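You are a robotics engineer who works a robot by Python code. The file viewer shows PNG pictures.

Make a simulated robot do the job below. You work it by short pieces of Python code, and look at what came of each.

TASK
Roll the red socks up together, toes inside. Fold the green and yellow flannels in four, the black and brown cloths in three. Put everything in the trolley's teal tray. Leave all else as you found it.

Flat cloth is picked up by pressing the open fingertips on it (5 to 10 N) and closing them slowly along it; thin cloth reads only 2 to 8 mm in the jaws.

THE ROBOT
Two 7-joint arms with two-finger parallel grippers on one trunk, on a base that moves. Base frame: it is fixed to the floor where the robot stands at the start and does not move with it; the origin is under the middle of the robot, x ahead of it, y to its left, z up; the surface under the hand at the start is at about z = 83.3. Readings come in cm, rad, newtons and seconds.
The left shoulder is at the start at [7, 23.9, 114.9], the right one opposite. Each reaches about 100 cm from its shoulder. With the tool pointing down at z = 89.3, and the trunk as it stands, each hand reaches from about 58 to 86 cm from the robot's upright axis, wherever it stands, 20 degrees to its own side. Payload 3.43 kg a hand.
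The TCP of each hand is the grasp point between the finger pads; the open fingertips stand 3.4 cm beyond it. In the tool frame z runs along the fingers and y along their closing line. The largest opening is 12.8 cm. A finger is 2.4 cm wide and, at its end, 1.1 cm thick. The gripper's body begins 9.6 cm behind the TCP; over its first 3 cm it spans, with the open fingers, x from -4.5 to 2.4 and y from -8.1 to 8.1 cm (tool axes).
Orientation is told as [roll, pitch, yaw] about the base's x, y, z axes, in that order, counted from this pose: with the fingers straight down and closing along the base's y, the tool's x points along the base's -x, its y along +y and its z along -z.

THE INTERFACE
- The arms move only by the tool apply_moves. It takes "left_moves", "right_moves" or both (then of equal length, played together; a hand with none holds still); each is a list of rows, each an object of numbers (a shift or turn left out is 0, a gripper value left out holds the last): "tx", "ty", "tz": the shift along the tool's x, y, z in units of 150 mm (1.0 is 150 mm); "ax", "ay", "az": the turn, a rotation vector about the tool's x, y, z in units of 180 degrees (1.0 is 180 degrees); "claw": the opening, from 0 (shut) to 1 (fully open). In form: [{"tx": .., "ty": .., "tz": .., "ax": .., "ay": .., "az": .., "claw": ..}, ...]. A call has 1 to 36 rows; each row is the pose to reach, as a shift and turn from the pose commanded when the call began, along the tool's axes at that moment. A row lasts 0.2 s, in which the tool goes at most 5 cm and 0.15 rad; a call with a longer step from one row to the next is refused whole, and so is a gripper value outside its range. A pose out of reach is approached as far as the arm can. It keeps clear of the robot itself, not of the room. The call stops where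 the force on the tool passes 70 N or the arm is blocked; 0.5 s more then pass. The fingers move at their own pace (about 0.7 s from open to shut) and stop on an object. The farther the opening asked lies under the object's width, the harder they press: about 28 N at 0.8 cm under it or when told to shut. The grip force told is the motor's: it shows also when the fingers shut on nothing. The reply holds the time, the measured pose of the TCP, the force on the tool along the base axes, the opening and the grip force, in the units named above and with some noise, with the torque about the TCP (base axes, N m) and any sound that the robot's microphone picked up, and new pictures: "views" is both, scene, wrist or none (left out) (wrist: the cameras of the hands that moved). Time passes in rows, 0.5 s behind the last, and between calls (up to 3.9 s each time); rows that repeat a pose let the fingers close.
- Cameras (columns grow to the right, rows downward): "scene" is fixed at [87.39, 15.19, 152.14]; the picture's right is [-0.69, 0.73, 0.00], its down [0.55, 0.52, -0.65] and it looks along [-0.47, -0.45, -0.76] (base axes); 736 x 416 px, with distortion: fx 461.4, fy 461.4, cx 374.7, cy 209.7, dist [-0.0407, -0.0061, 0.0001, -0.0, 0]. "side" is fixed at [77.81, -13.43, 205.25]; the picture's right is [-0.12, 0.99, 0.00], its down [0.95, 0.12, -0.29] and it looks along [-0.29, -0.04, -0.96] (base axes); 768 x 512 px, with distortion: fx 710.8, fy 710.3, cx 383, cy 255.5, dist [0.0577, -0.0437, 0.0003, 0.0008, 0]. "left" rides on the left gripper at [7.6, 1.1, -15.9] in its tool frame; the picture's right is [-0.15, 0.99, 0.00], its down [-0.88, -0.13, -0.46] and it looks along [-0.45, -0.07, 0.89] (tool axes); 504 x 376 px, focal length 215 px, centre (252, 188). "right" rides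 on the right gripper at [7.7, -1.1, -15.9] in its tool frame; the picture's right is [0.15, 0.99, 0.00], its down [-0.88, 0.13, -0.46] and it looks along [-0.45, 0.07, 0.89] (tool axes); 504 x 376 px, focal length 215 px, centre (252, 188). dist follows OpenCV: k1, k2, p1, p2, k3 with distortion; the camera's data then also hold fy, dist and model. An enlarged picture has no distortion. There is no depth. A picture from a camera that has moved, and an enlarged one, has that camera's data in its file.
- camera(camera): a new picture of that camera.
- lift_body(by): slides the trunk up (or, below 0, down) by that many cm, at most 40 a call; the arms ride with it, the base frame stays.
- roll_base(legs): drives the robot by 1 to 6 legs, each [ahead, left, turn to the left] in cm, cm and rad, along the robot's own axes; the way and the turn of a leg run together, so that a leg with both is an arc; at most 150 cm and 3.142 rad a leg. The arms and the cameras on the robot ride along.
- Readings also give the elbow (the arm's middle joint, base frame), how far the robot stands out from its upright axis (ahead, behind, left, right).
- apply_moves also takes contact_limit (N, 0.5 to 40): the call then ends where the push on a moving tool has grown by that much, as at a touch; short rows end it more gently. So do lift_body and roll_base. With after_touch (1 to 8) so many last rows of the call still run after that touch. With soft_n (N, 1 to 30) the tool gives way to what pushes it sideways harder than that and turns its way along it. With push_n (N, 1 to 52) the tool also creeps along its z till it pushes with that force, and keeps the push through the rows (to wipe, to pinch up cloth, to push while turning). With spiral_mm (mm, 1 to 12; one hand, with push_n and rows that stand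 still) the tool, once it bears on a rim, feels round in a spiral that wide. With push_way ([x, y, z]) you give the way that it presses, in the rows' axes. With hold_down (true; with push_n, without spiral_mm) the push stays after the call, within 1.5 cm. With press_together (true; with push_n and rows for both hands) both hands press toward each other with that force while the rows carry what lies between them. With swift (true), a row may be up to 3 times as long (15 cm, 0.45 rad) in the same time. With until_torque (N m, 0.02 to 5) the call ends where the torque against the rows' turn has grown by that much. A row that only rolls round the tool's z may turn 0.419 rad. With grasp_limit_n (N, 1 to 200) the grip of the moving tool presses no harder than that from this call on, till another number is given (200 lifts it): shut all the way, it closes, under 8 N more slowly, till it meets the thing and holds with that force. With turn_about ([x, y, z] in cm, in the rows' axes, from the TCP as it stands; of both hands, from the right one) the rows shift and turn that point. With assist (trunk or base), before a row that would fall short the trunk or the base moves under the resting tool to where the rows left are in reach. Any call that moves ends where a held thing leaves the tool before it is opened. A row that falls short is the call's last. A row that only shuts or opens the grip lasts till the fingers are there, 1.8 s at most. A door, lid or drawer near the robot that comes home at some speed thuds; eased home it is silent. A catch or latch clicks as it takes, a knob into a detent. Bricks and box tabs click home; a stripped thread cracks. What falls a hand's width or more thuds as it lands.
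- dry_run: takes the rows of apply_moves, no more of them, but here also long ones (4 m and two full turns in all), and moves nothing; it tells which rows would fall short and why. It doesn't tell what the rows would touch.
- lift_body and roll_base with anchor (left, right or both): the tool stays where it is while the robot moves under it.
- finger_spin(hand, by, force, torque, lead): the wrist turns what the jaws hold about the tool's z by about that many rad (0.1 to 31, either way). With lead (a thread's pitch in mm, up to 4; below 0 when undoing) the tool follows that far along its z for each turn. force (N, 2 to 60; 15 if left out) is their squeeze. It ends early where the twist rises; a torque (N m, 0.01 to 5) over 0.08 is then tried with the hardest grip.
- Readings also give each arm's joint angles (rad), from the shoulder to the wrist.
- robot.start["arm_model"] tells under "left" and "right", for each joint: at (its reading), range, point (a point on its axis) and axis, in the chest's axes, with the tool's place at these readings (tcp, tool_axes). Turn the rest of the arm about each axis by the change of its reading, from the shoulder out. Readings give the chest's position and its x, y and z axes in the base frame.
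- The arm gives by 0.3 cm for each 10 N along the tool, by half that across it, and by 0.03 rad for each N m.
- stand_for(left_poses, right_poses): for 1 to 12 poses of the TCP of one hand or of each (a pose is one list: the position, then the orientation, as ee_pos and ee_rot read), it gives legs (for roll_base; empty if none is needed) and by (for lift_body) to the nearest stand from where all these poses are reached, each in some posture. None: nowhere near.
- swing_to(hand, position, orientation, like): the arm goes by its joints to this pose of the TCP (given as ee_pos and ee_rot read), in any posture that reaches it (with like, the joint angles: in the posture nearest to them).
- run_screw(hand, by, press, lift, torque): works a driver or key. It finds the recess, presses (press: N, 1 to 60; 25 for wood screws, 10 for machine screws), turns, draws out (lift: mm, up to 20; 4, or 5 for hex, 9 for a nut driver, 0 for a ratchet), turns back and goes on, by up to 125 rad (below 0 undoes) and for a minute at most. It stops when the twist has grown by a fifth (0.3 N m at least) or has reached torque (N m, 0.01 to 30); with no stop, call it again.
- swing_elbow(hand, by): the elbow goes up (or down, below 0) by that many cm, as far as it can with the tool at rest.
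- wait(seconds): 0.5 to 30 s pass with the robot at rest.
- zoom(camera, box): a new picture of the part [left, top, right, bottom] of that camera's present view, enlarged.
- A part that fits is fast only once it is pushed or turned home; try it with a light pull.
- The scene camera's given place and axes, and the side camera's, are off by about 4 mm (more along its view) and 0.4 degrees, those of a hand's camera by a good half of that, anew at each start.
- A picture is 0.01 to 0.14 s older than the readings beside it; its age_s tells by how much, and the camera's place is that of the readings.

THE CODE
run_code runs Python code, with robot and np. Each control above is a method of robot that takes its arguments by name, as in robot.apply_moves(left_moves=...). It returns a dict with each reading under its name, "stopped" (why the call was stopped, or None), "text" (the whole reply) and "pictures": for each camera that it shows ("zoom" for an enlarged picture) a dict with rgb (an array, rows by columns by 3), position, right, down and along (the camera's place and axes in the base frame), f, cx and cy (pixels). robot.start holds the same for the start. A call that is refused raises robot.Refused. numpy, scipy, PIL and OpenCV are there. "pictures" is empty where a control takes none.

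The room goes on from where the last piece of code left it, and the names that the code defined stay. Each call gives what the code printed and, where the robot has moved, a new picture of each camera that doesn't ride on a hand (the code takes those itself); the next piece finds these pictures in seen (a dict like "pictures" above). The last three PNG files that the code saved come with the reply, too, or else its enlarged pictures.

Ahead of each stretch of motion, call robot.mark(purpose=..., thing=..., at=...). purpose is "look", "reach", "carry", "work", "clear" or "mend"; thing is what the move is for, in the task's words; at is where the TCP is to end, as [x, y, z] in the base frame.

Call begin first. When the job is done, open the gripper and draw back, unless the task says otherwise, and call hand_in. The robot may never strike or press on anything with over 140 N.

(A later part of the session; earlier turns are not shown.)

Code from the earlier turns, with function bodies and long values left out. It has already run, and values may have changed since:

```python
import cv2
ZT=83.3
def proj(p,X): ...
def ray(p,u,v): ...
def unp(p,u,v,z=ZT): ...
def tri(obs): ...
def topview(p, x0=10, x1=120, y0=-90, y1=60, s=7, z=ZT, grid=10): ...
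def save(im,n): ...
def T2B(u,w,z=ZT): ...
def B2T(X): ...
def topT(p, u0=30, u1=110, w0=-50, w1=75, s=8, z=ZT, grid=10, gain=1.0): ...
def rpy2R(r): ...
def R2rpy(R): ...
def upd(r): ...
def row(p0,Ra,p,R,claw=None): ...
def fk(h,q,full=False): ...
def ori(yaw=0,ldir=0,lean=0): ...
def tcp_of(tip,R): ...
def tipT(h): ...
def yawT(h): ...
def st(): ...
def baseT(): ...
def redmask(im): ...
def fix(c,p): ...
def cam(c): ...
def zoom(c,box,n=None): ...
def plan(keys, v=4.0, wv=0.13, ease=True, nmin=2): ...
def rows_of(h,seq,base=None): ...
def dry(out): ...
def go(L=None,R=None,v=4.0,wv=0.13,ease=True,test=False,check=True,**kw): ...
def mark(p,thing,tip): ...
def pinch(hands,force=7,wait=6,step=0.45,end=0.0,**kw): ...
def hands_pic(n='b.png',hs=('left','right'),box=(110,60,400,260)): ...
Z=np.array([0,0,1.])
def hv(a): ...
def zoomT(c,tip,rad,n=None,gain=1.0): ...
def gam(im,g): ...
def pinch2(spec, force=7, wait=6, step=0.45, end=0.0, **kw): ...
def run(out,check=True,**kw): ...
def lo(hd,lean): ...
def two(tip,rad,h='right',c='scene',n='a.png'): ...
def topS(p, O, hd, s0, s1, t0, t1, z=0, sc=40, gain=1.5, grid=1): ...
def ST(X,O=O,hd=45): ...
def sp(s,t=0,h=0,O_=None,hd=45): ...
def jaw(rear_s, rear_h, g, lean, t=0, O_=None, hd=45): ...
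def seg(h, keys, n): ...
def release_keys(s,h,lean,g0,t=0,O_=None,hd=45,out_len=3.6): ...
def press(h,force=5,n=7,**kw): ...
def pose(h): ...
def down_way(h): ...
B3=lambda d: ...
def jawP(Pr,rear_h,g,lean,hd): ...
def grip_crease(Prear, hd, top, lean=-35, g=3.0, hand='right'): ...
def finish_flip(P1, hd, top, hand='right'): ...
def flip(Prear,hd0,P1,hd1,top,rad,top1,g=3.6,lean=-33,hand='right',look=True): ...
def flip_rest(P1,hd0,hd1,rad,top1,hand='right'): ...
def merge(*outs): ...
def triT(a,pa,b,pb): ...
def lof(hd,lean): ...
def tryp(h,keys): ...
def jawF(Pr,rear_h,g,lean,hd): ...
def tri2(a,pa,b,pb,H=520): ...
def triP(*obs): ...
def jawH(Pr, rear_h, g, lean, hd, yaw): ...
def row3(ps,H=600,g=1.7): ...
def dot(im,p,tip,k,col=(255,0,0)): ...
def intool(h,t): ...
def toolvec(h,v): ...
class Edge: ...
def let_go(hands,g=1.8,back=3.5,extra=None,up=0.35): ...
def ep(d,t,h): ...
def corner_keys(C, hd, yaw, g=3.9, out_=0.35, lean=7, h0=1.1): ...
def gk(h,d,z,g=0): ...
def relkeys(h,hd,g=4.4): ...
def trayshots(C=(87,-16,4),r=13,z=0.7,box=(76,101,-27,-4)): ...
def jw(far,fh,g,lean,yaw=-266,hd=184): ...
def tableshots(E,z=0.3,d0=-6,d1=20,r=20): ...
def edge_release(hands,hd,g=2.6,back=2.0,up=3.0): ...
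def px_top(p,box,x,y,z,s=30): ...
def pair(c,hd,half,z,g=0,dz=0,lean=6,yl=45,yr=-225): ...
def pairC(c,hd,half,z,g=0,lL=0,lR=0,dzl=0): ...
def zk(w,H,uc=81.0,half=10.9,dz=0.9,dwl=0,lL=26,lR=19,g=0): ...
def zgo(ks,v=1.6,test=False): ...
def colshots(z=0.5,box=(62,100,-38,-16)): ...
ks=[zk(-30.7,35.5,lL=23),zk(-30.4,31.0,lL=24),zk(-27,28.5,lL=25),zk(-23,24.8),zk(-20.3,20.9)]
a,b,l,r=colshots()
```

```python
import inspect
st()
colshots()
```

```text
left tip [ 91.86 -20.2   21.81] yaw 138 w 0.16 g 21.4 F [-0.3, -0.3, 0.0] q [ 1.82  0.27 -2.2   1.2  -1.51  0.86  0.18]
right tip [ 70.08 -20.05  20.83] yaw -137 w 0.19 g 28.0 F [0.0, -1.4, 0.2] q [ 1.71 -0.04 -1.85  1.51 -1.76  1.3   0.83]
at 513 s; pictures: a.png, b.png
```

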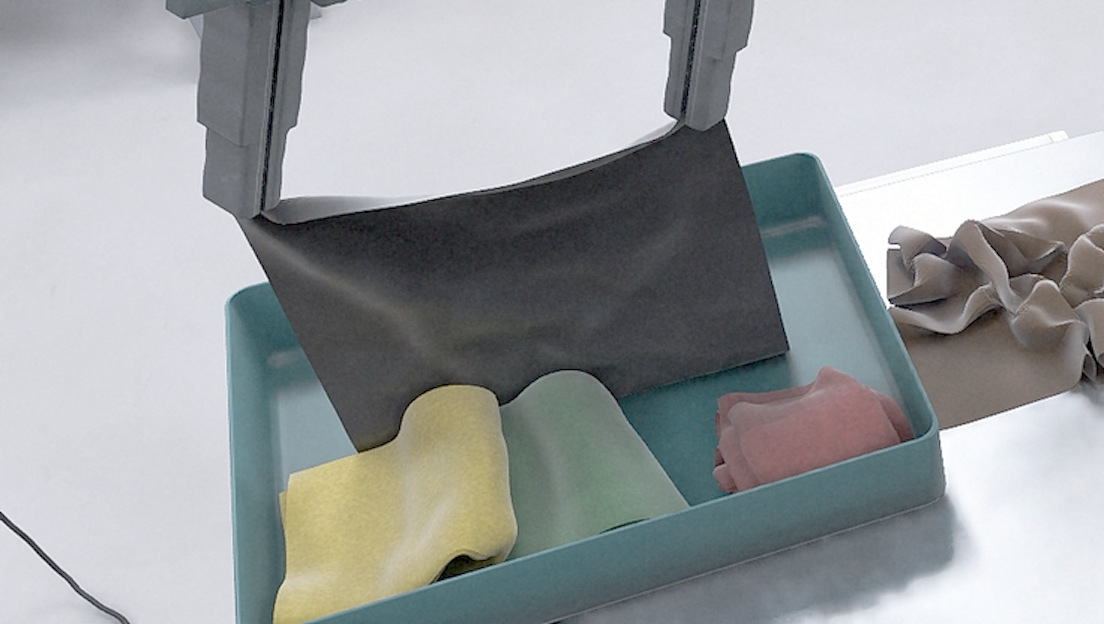

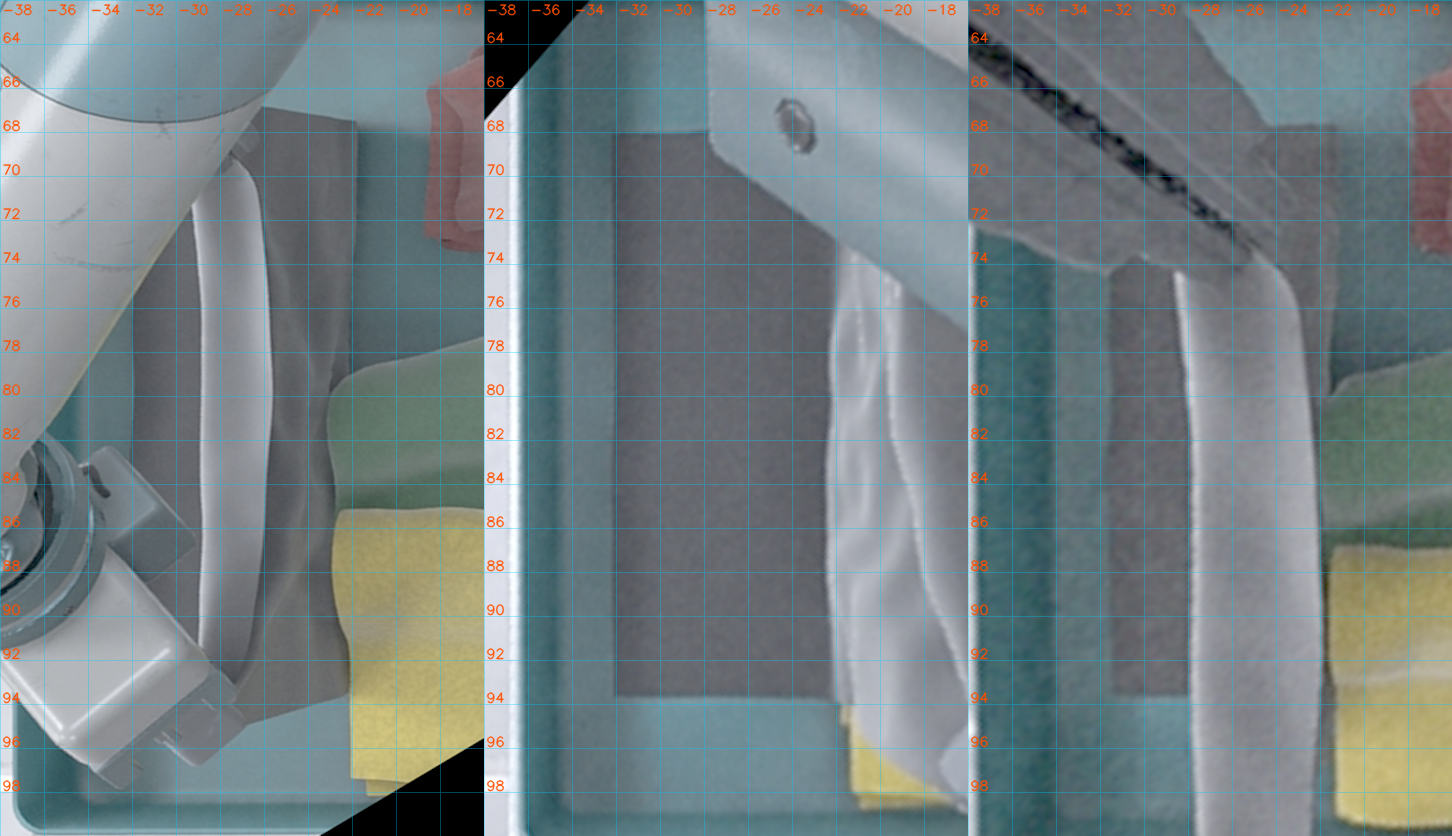

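```python
mark('work','black cloth',np.array([70.1,-31.0,10.4]))
zgo([zk(-23,19.6),zk(-27.0,15.2),zk(-31.0,10.6)],test=True)
zgo([zk(-23,19.6),zk(-27.0,15.2),zk(-31.0,10.6)])
st(); colshots();
```

```text
12 every row is in reach
left tip [ 91.98 -30.91  11.48] yaw 138 w 0.16 g 20.7 F [-0.1, -0.3, 0.1] q [ 1.61  0.04 -2.17  0.98 -1.63  0.84  0.3 ]
right tip [ 70.11 -31.1   10.68] yaw -137 w 0.19 g 28.0 F [0.2, -0.2, 0.4] q [ 1.6   0.17 -1.98  1.7  -1.97  1.18  0.9 ]
at 517 s; pictures: scene, side, a.png, b.png
```

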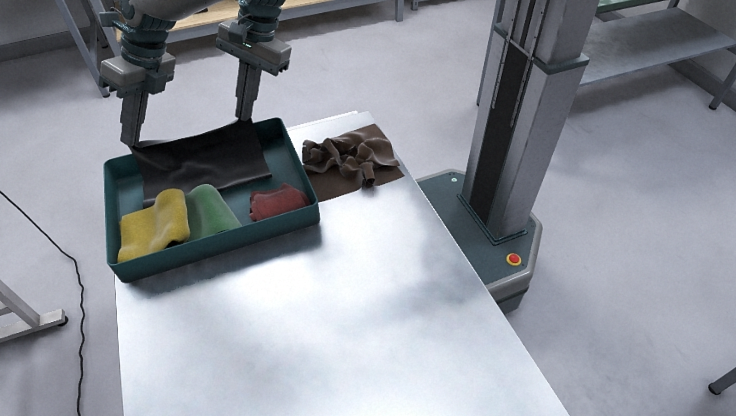

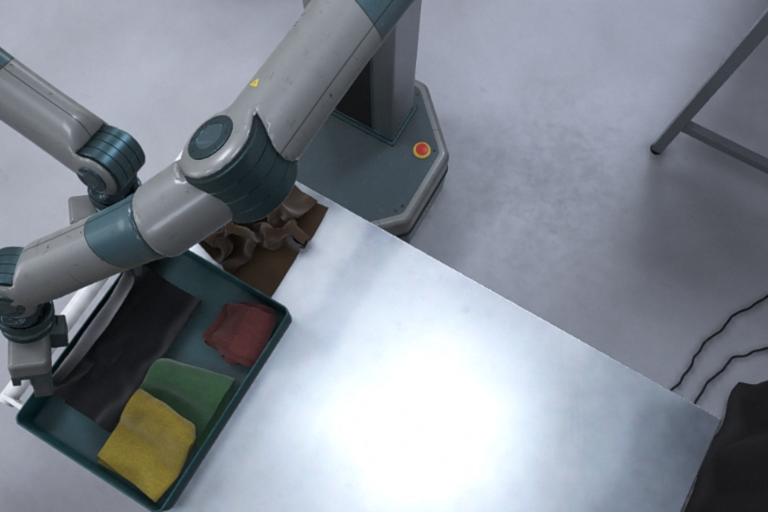

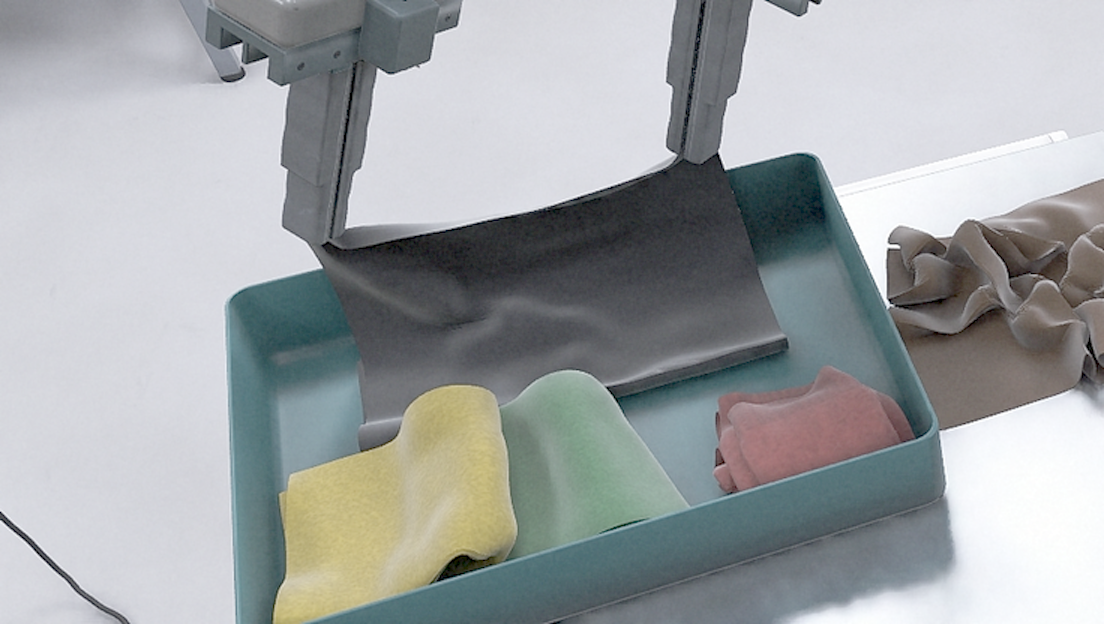

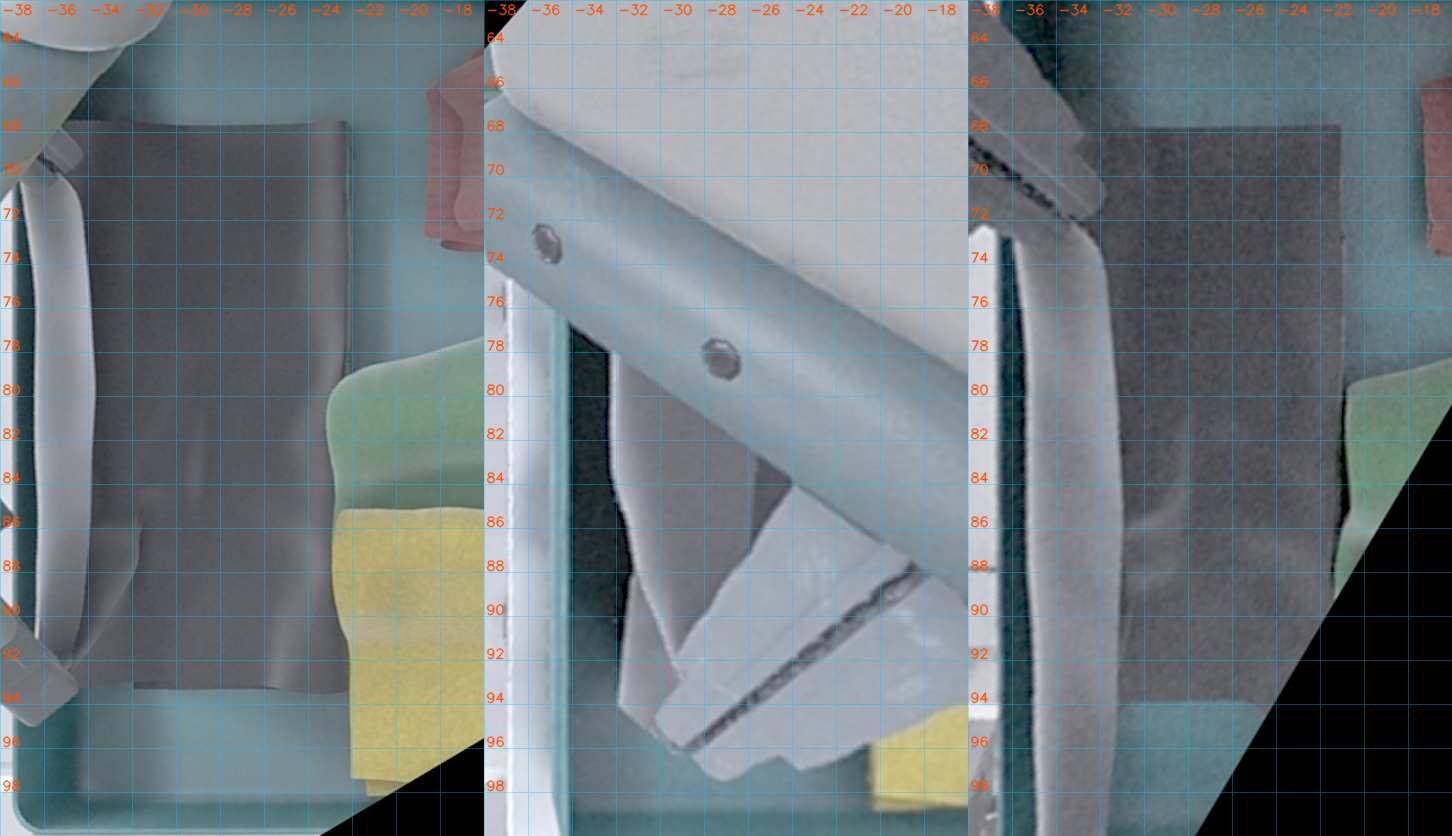

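```python
a=zoomT('left',np.array([92,-30,2.]),9); b=zoomT('scene',np.array([93,-28,3.]),9); c=zoomT('right',np.array([69,-29,2.]),9); d=zoomT('side',np.array([93,-28,2.]),9)
print([x['rgb'].shape for x in (a,b,c,d)])
def fit(im,H=520): return cv2.resize(im,(int(im.shape[1]*H/im.shape[0]),H),interpolation=cv2.INTER_CUBIC)
save(np.hstack([fit(gam(a['rgb'],1.6)),fit(gam(b['rgb'],2.0))]),'a.png')
save(np.hstack([fit(gam(c['rgb'],1.6)),fit(gam(d['rgb'],2.0))]),'b.png')
```

```text
[(376, 504, 3), (416, 736, 3), (376, 504, 3), (512, 768, 3)]
at 517 s; pictures: a.png, b.png
```

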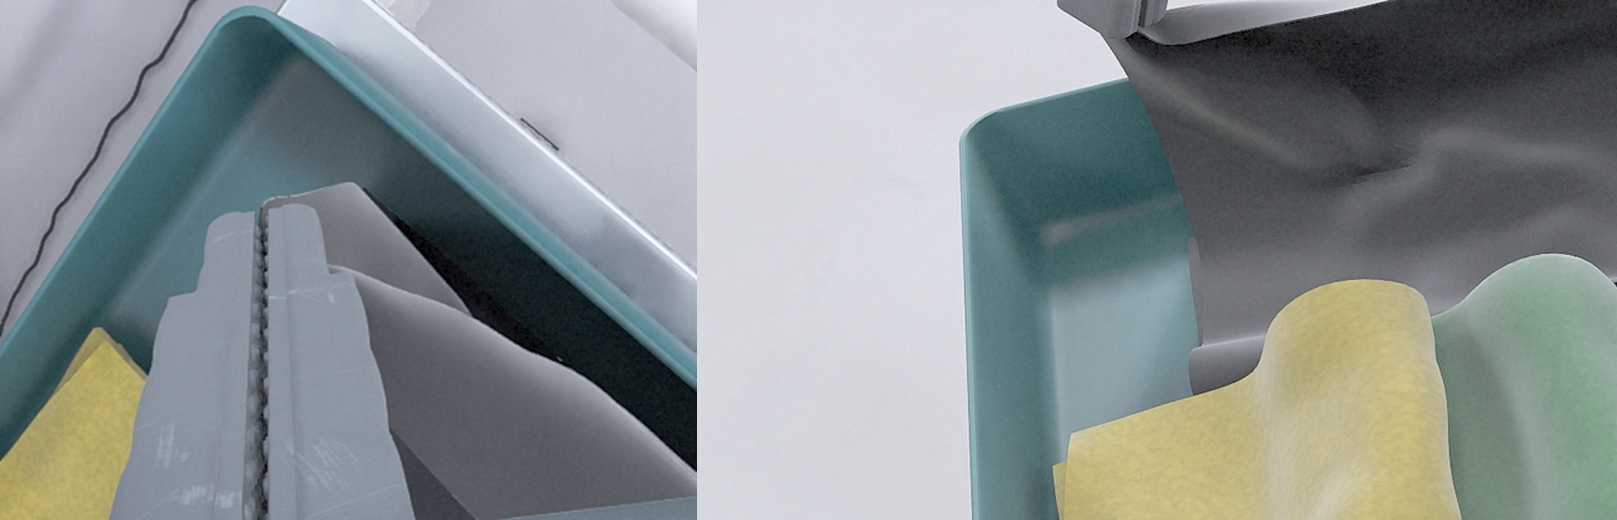

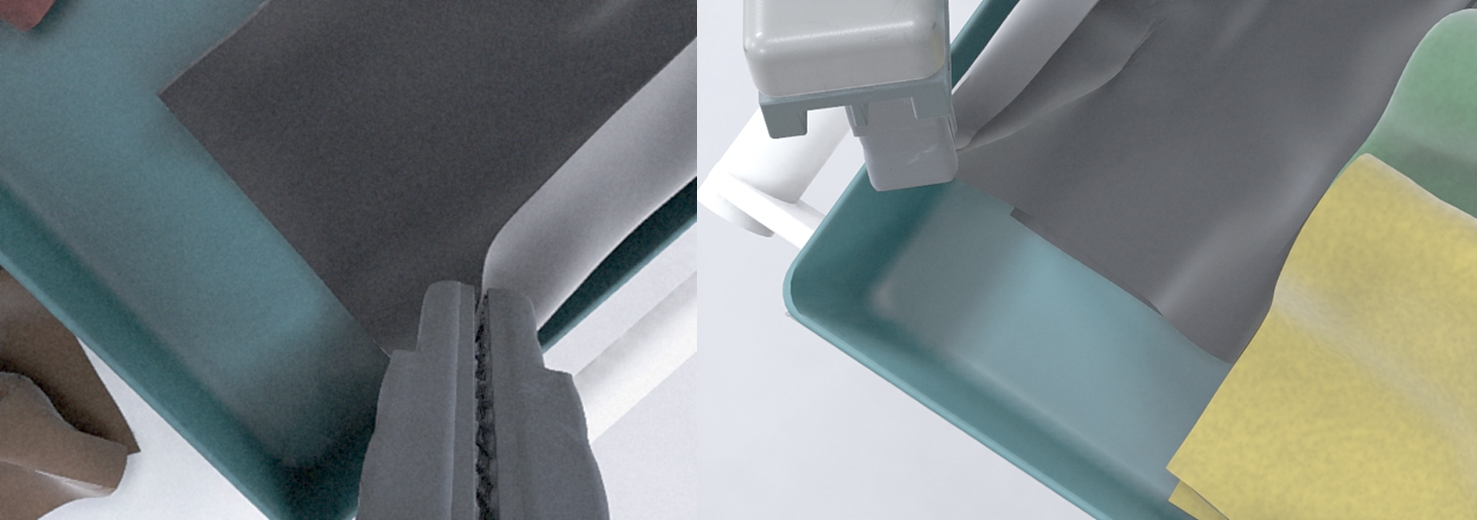

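```python
mark('work','black cloth',np.array([70.1,-24.4,2.2]))
ks=[zk(-31.1,9.6),zk(-28.6,7.1,dz=0.7,dwl=0.1),zk(-26.2,4.5,dz=0.5,dwl=0.3),zk(-24.4,2.2,dz=0.3,dwl=0.4)]
zgo(ks,test=True)
zgo(ks,v=1.3)
st(); colshots();
```

```text
9 every row is in reach
left tip [ 91.89 -23.97   2.47] yaw 138 w 0.16 g 21.0 F [-0.5, -0.5, 0.2] q [ 1.46  0.13 -2.15  0.92 -1.74  0.74  0.24]
right tip [ 70.11 -24.45   2.14] yaw -136 w 0.19 g 27.9 F [0.0, -1.0, 0.2] q [ 1.45 -0.01 -2.02  1.45 -2.02  1.12  0.89]
at 520 s; pictures: scene, side, a.png, b.png
```

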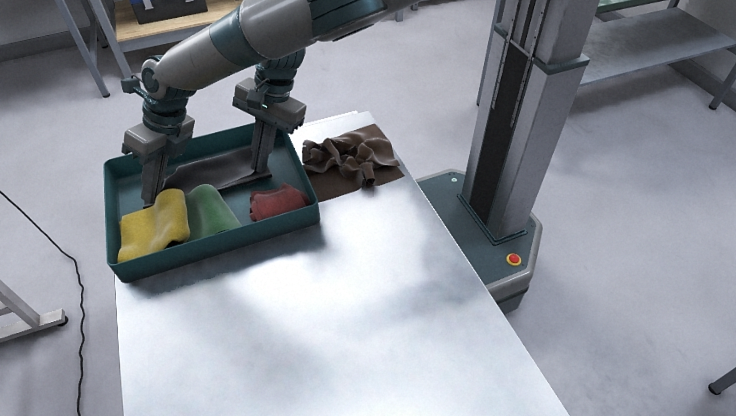

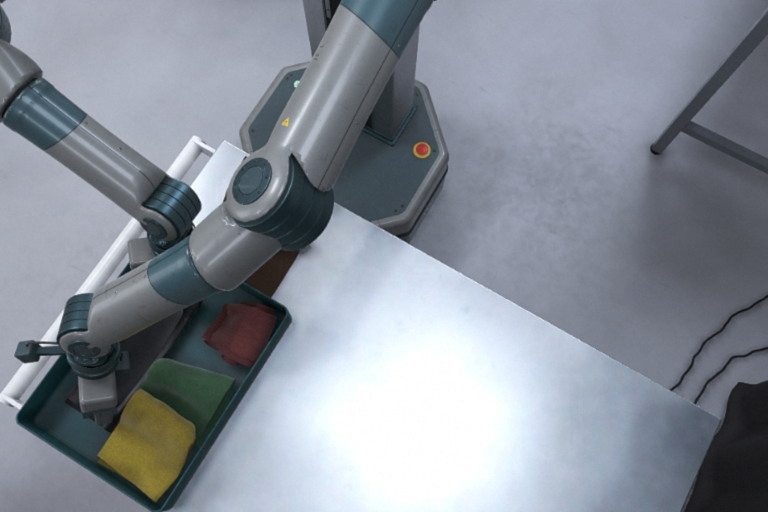

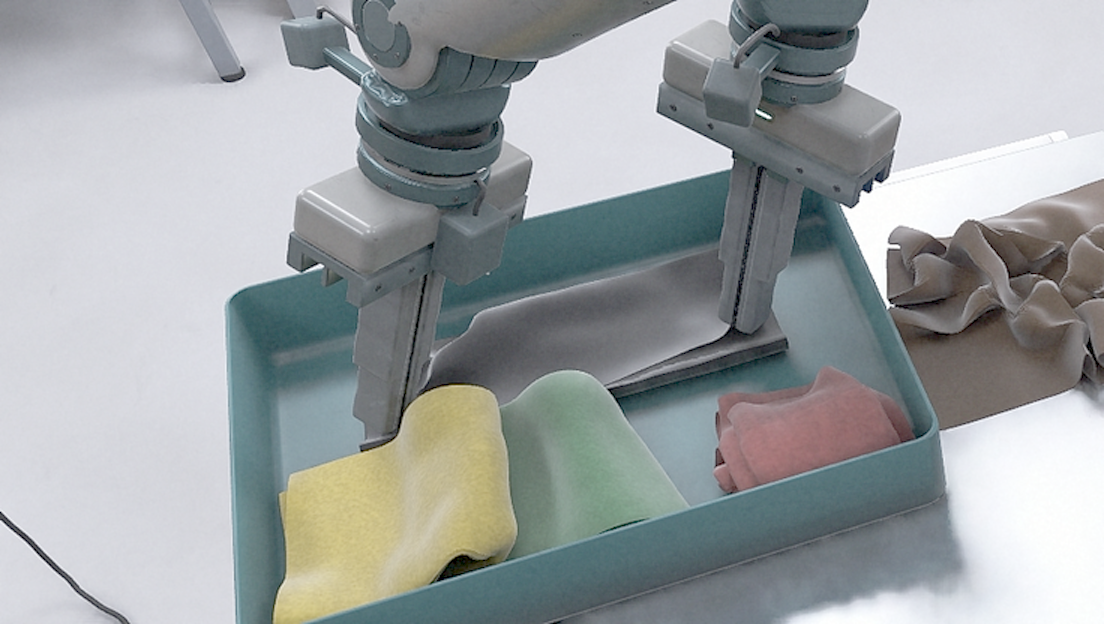

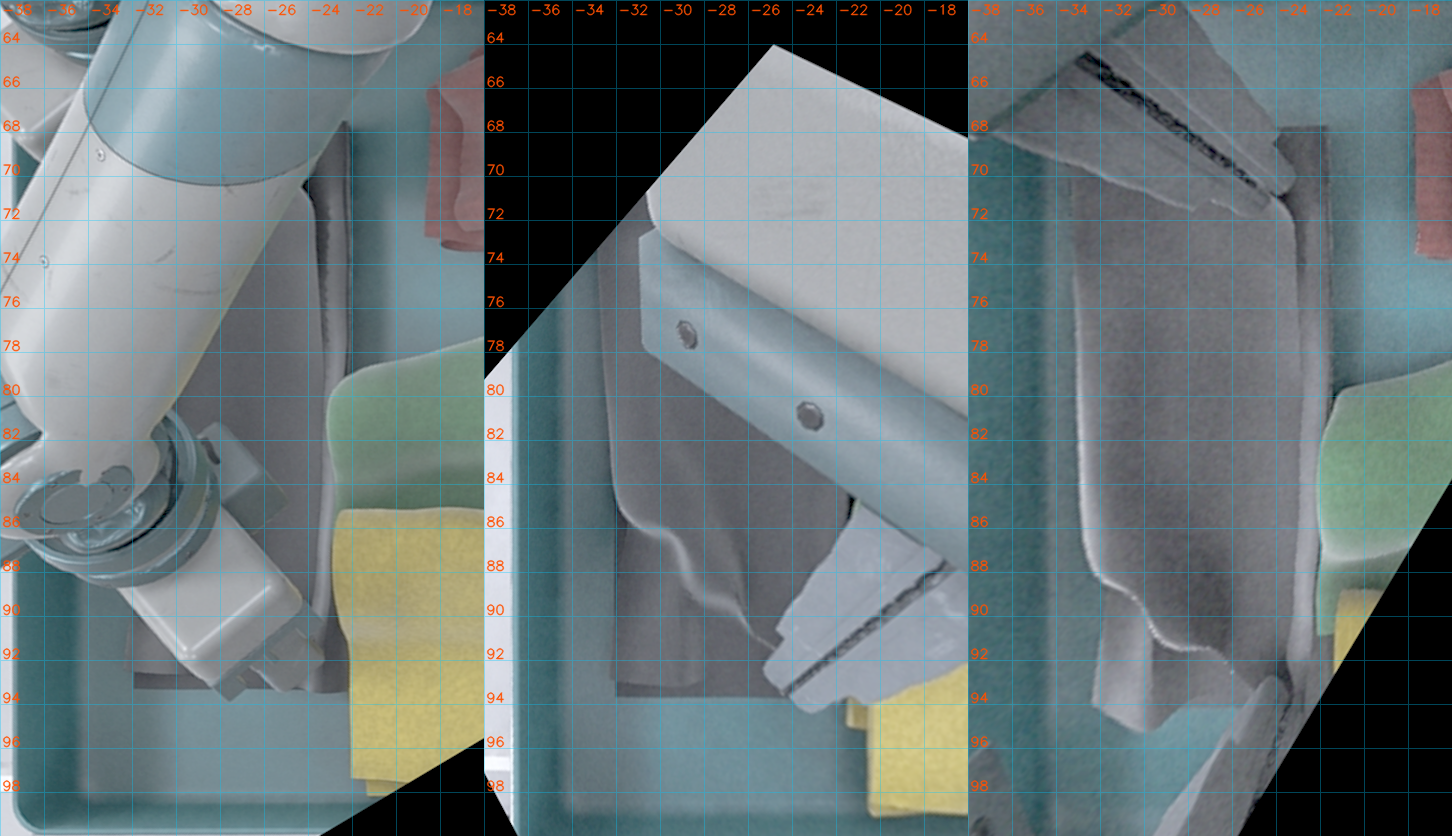

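```python
a=zoomT('left',np.array([89,-28,1.5]),8); b=zoomT('scene',np.array([88,-28,2.]),9); c=zoomT('right',np.array([89,-28,1.5]),8); d=zoomT('side',np.array([91,-28,2.]),9)
save(np.hstack([fit(gam(a['rgb'],1.6),600),fit(gam(c['rgb'],1.6),600)]),'a.png')
save(np.hstack([fit(gam(b['rgb'],2.0)),fit(gam(d['rgb'],2.0))]),'b.png')
```

```text
at 520 s; pictures: a.png, b.png
```

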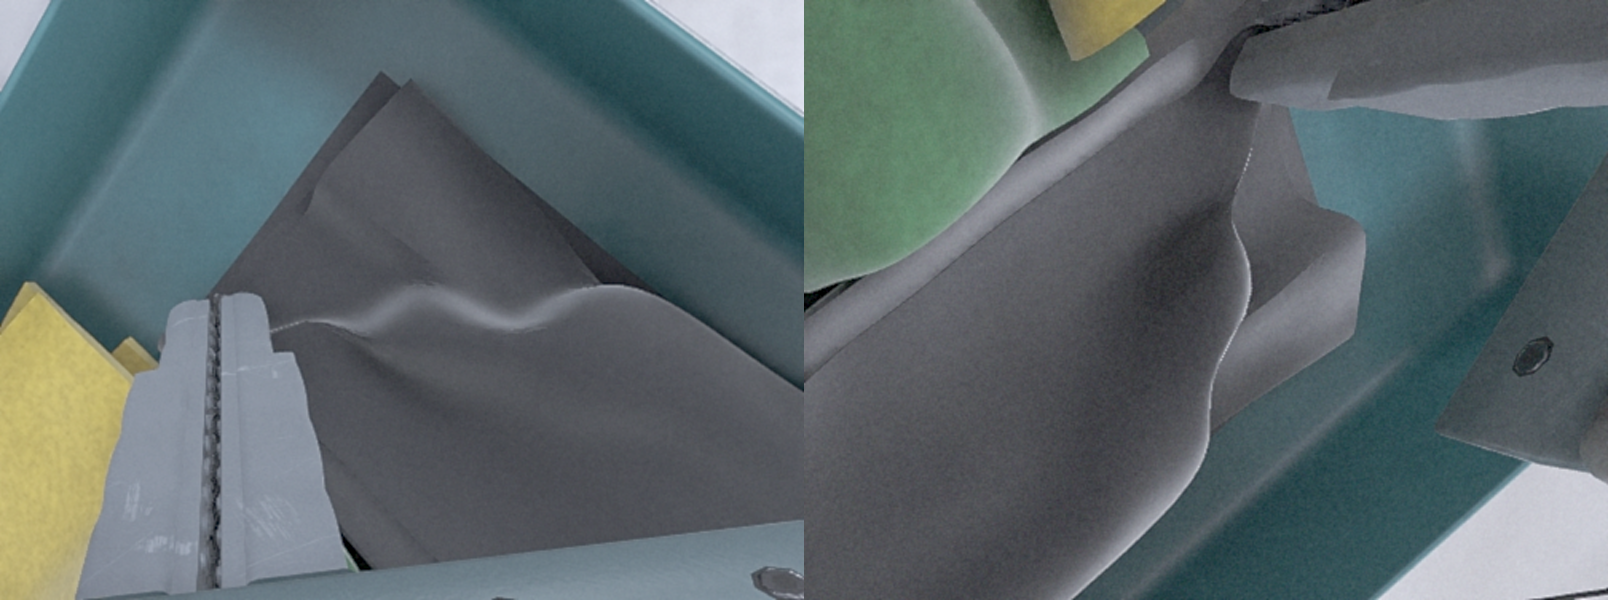

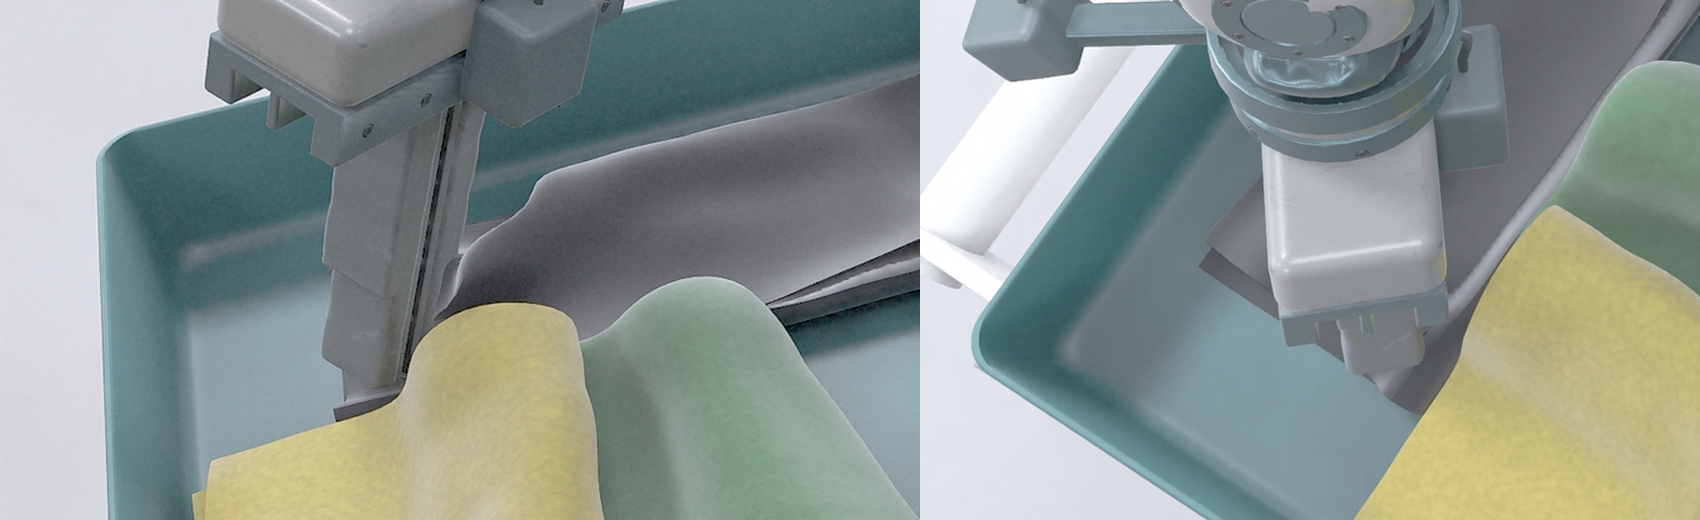

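```python
sa=600/376; sb=520/416
print(triP((a,610,285,sa),(c,1205-804,445,sa),(b,541,180,sb)))
print(triP((a,430,285,sa),(c,1248-804,285,sa)))
print(triP((a,411,81,sa),(c,1354-804,333,sa),(d,1203-920,240,520/512)))
e=zoomT('right',np.array([76,-30,1.5]),9); f=zoomT('left',np.array([78,-32,1.5]),7); g_=zoomT('scene',np.array([74,-27,2.]),9)
save(np.hstack([fit(gam(e['rgb'],1.6),600),fit(gam(f['rgb'],1.6),600)]),'a.png'); save(fit(gam(g_['rgb'],2.0),600),'b.png')
```

```text
(array([ 85.55, -30.87,   2.7 ]), array([0.54, 0.69, 0.67]))
(array([ 88.98, -28.38,   2.41]), array([0.51, 0.51]))
(array([ 92.5 , -31.87,   1.67]), array([0.3 , 0.3 , 0.17]))
at 520 s; pictures: a.png, b.png
```

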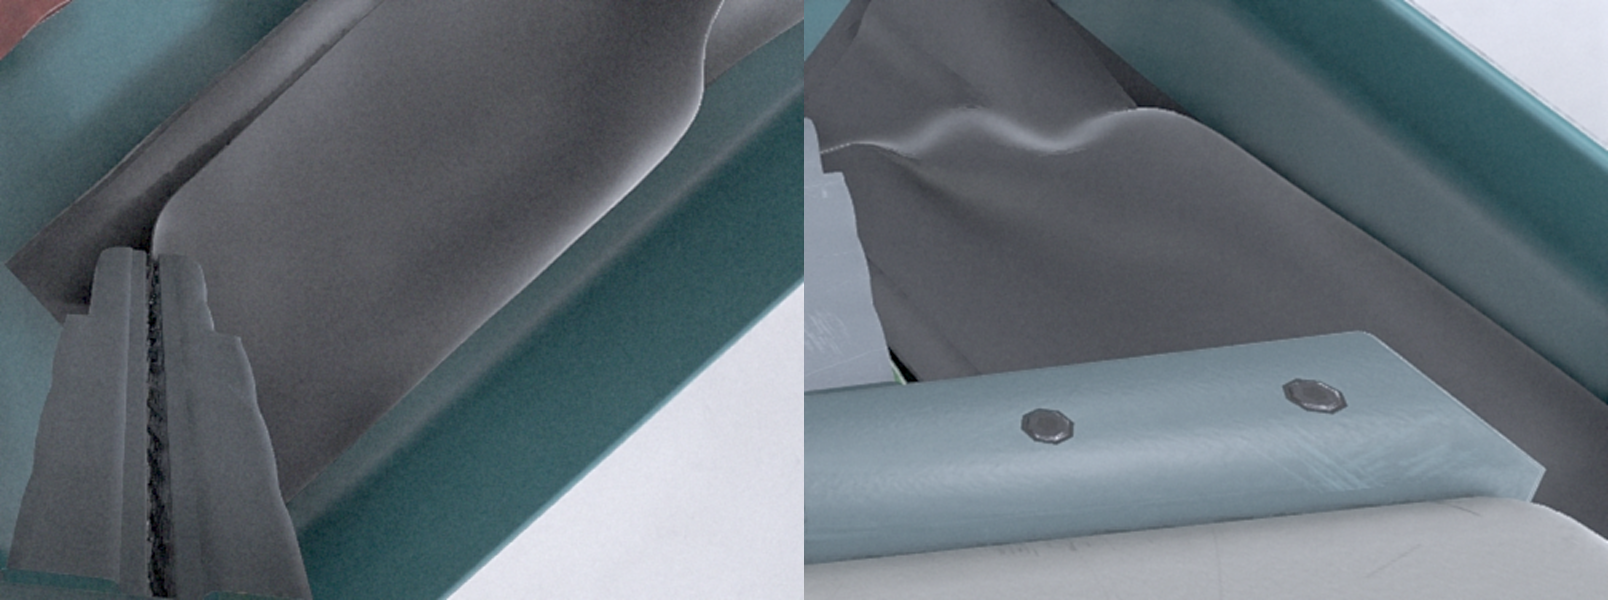

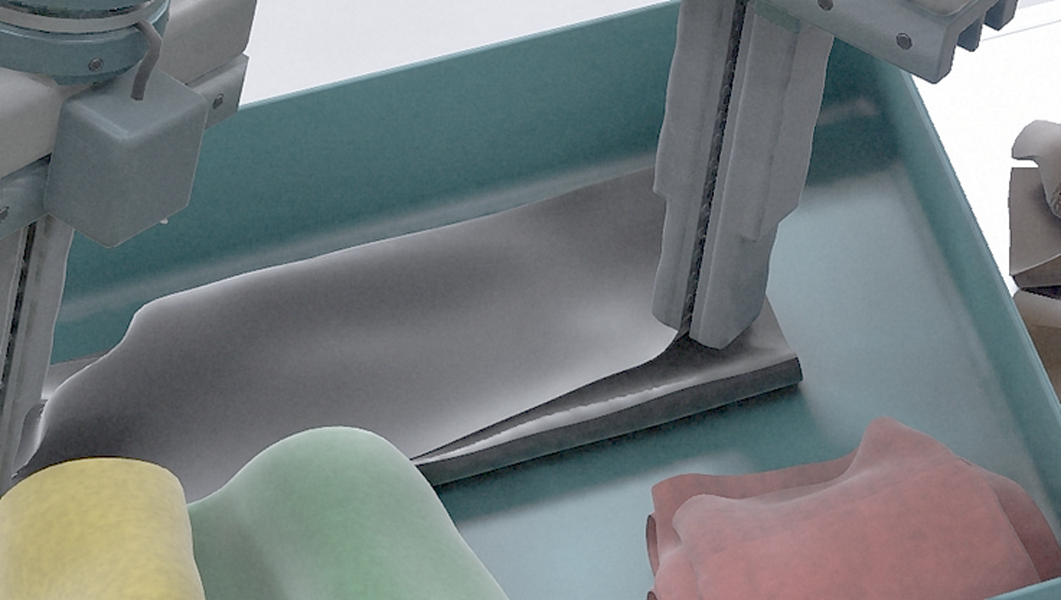

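```python
mark('work','black cloth',np.array([70.1,-23.6,2.6]))
ks=[zk(-23.6,2.6,dz=1.0,dwl=0.7)]
zgo(ks,v=0.6)
st(); colshots();
```

```text
left tip [ 91.89 -22.9    3.57] yaw 138 w 0.16 g 21.3 F [-0.3, -0.6, -0.7] q [ 1.48  0.17 -2.14  0.97 -1.74  0.74  0.23]
right tip [ 70.16 -23.6    2.62] yaw -137 w 0.19 g 28.1 F [0.1, -1.1, -0.1] q [ 1.45 -0.03 -2.02  1.43 -2.02  1.13  0.9 ]
at 521 s; pictures: scene, side, a.png, b.png
```

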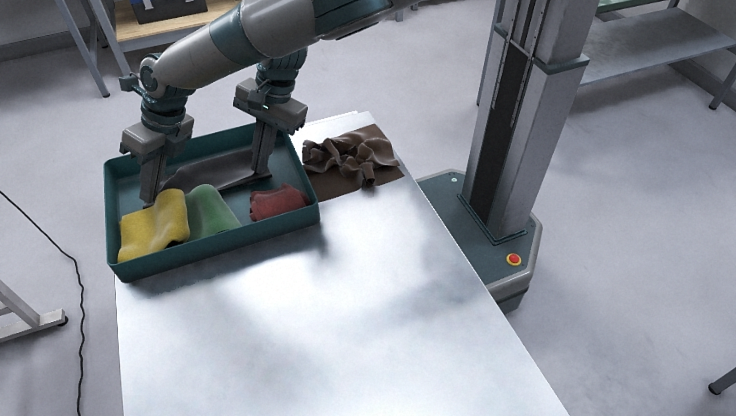

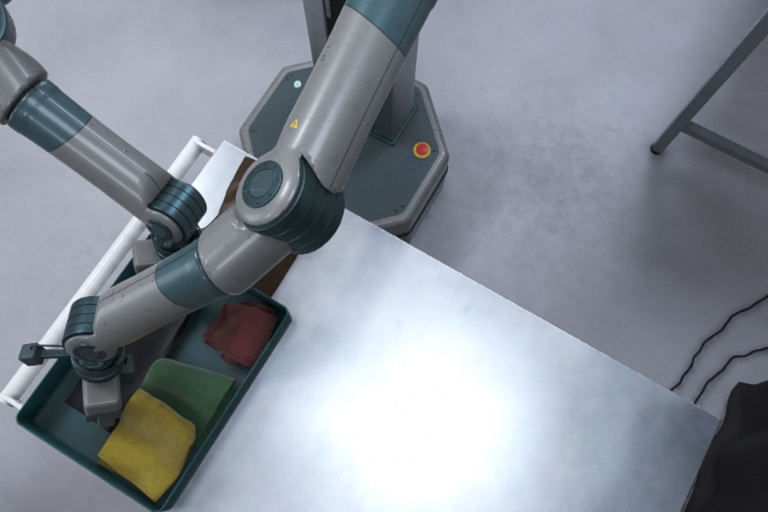

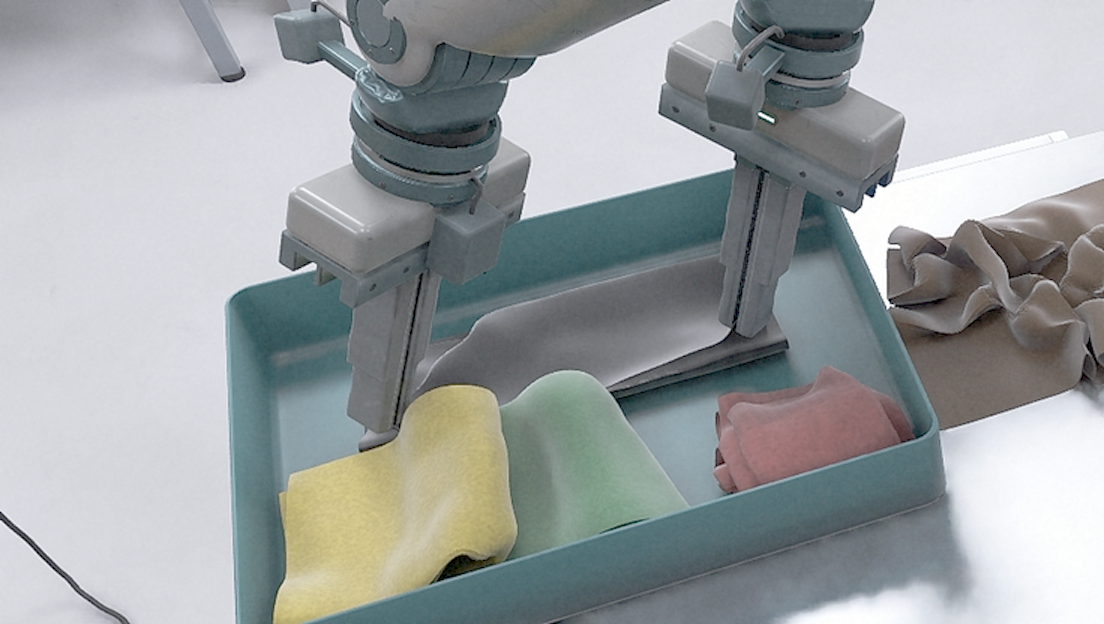

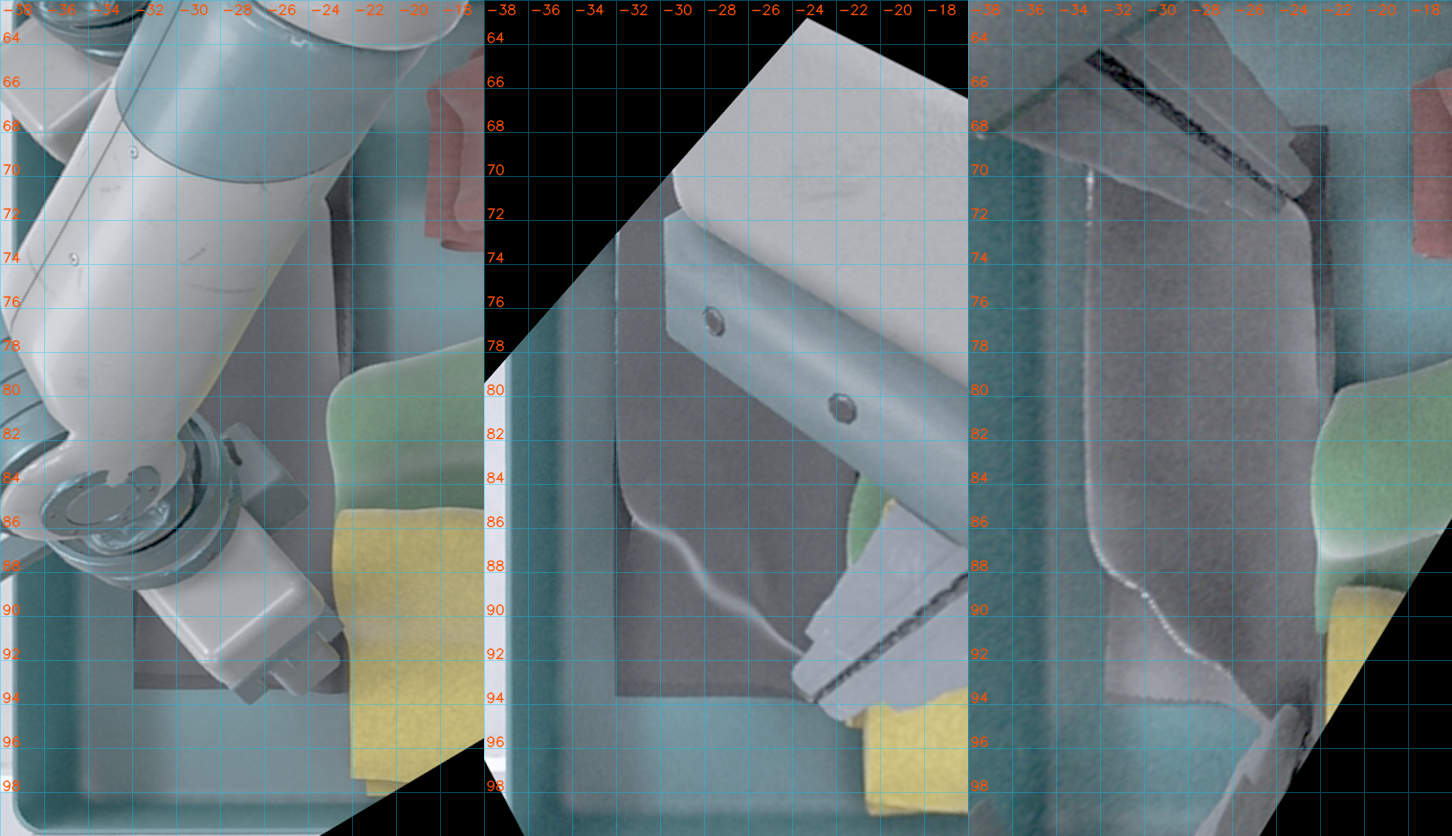

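```python
mark('clear','black cloth',np.array([70,-24,12.]))
RL=ori(135,180,26); RR=ori(-135,180,19)
l0=np.array([91.9,-23.1,2.7]); r0=np.array([70.1,-23.6,2.0])
l1=l0-hv(225)*0.75+0.1*Z; r1=r0-hv(315)*1.3+0.05*Z
outL=seg('left',[(l0,RL,0),(l0,RL,0.16),(l1,RL,2.4),(l1+np.array([0,-0.2,3.]),RL,2.6),(l1+np.array([-1.5,-0.5,11.]),RL,2.6)],[2,1,4,3,3])
outR=seg('right',[(r0,RR,0),(r0,RR,0.19),(r1,RR,3.2),(r1+np.array([0,0,3.]),RR,3.2),(r1+np.array([-1.5,0,11.]),RR,3.2)],[2,1,4,3,3])
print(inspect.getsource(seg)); print(type(outL), len(outL))
```

```text
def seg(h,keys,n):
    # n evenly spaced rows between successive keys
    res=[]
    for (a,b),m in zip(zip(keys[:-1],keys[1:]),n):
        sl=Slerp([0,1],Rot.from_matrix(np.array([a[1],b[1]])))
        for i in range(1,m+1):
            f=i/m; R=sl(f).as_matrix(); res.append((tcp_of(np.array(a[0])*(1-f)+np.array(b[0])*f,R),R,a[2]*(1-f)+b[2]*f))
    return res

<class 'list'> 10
at 521 s; pictures: none, as the robot has not moved
```

```python
tl=tipT('left'); tr=tipT('right')
outL=seg('left',[(tl,RL,0),(l0,RL,0),(l1,RL,2.4),(l1+np.array([0,-0.2,3.]),RL,2.6),(l1+np.array([-1.5,-0.5,11.]),RL,2.6)],[1,4,3,3])
outR=seg('right',[(tr,RR,0),(r0,RR,0),(r1,RR,3.2),(r1+np.array([0,0,3.]),RR,3.2),(r1+np.array([-1.5,0,11.]),RR,3.2)],[1,4,3,3])
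run({'left':outL,'right':outR})
st(); colshots();
```

```text
left tip [ 90.91 -23.03  13.71] yaw 138 w 2.43 g 0.1 F [-0.2, -0.1, -0.7] q [ 1.66  0.24 -2.11  1.18 -1.72  0.87  0.3 ]
right tip [ 67.6  -22.66  13.06] yaw -136 w 3.24 g 0.1 F [0.1, -0.4, -0.4] q [ 1.61 -0.01 -1.92  1.62 -1.9   1.25  0.95]
at 524 s; pictures: scene, side, a.png, b.png
```

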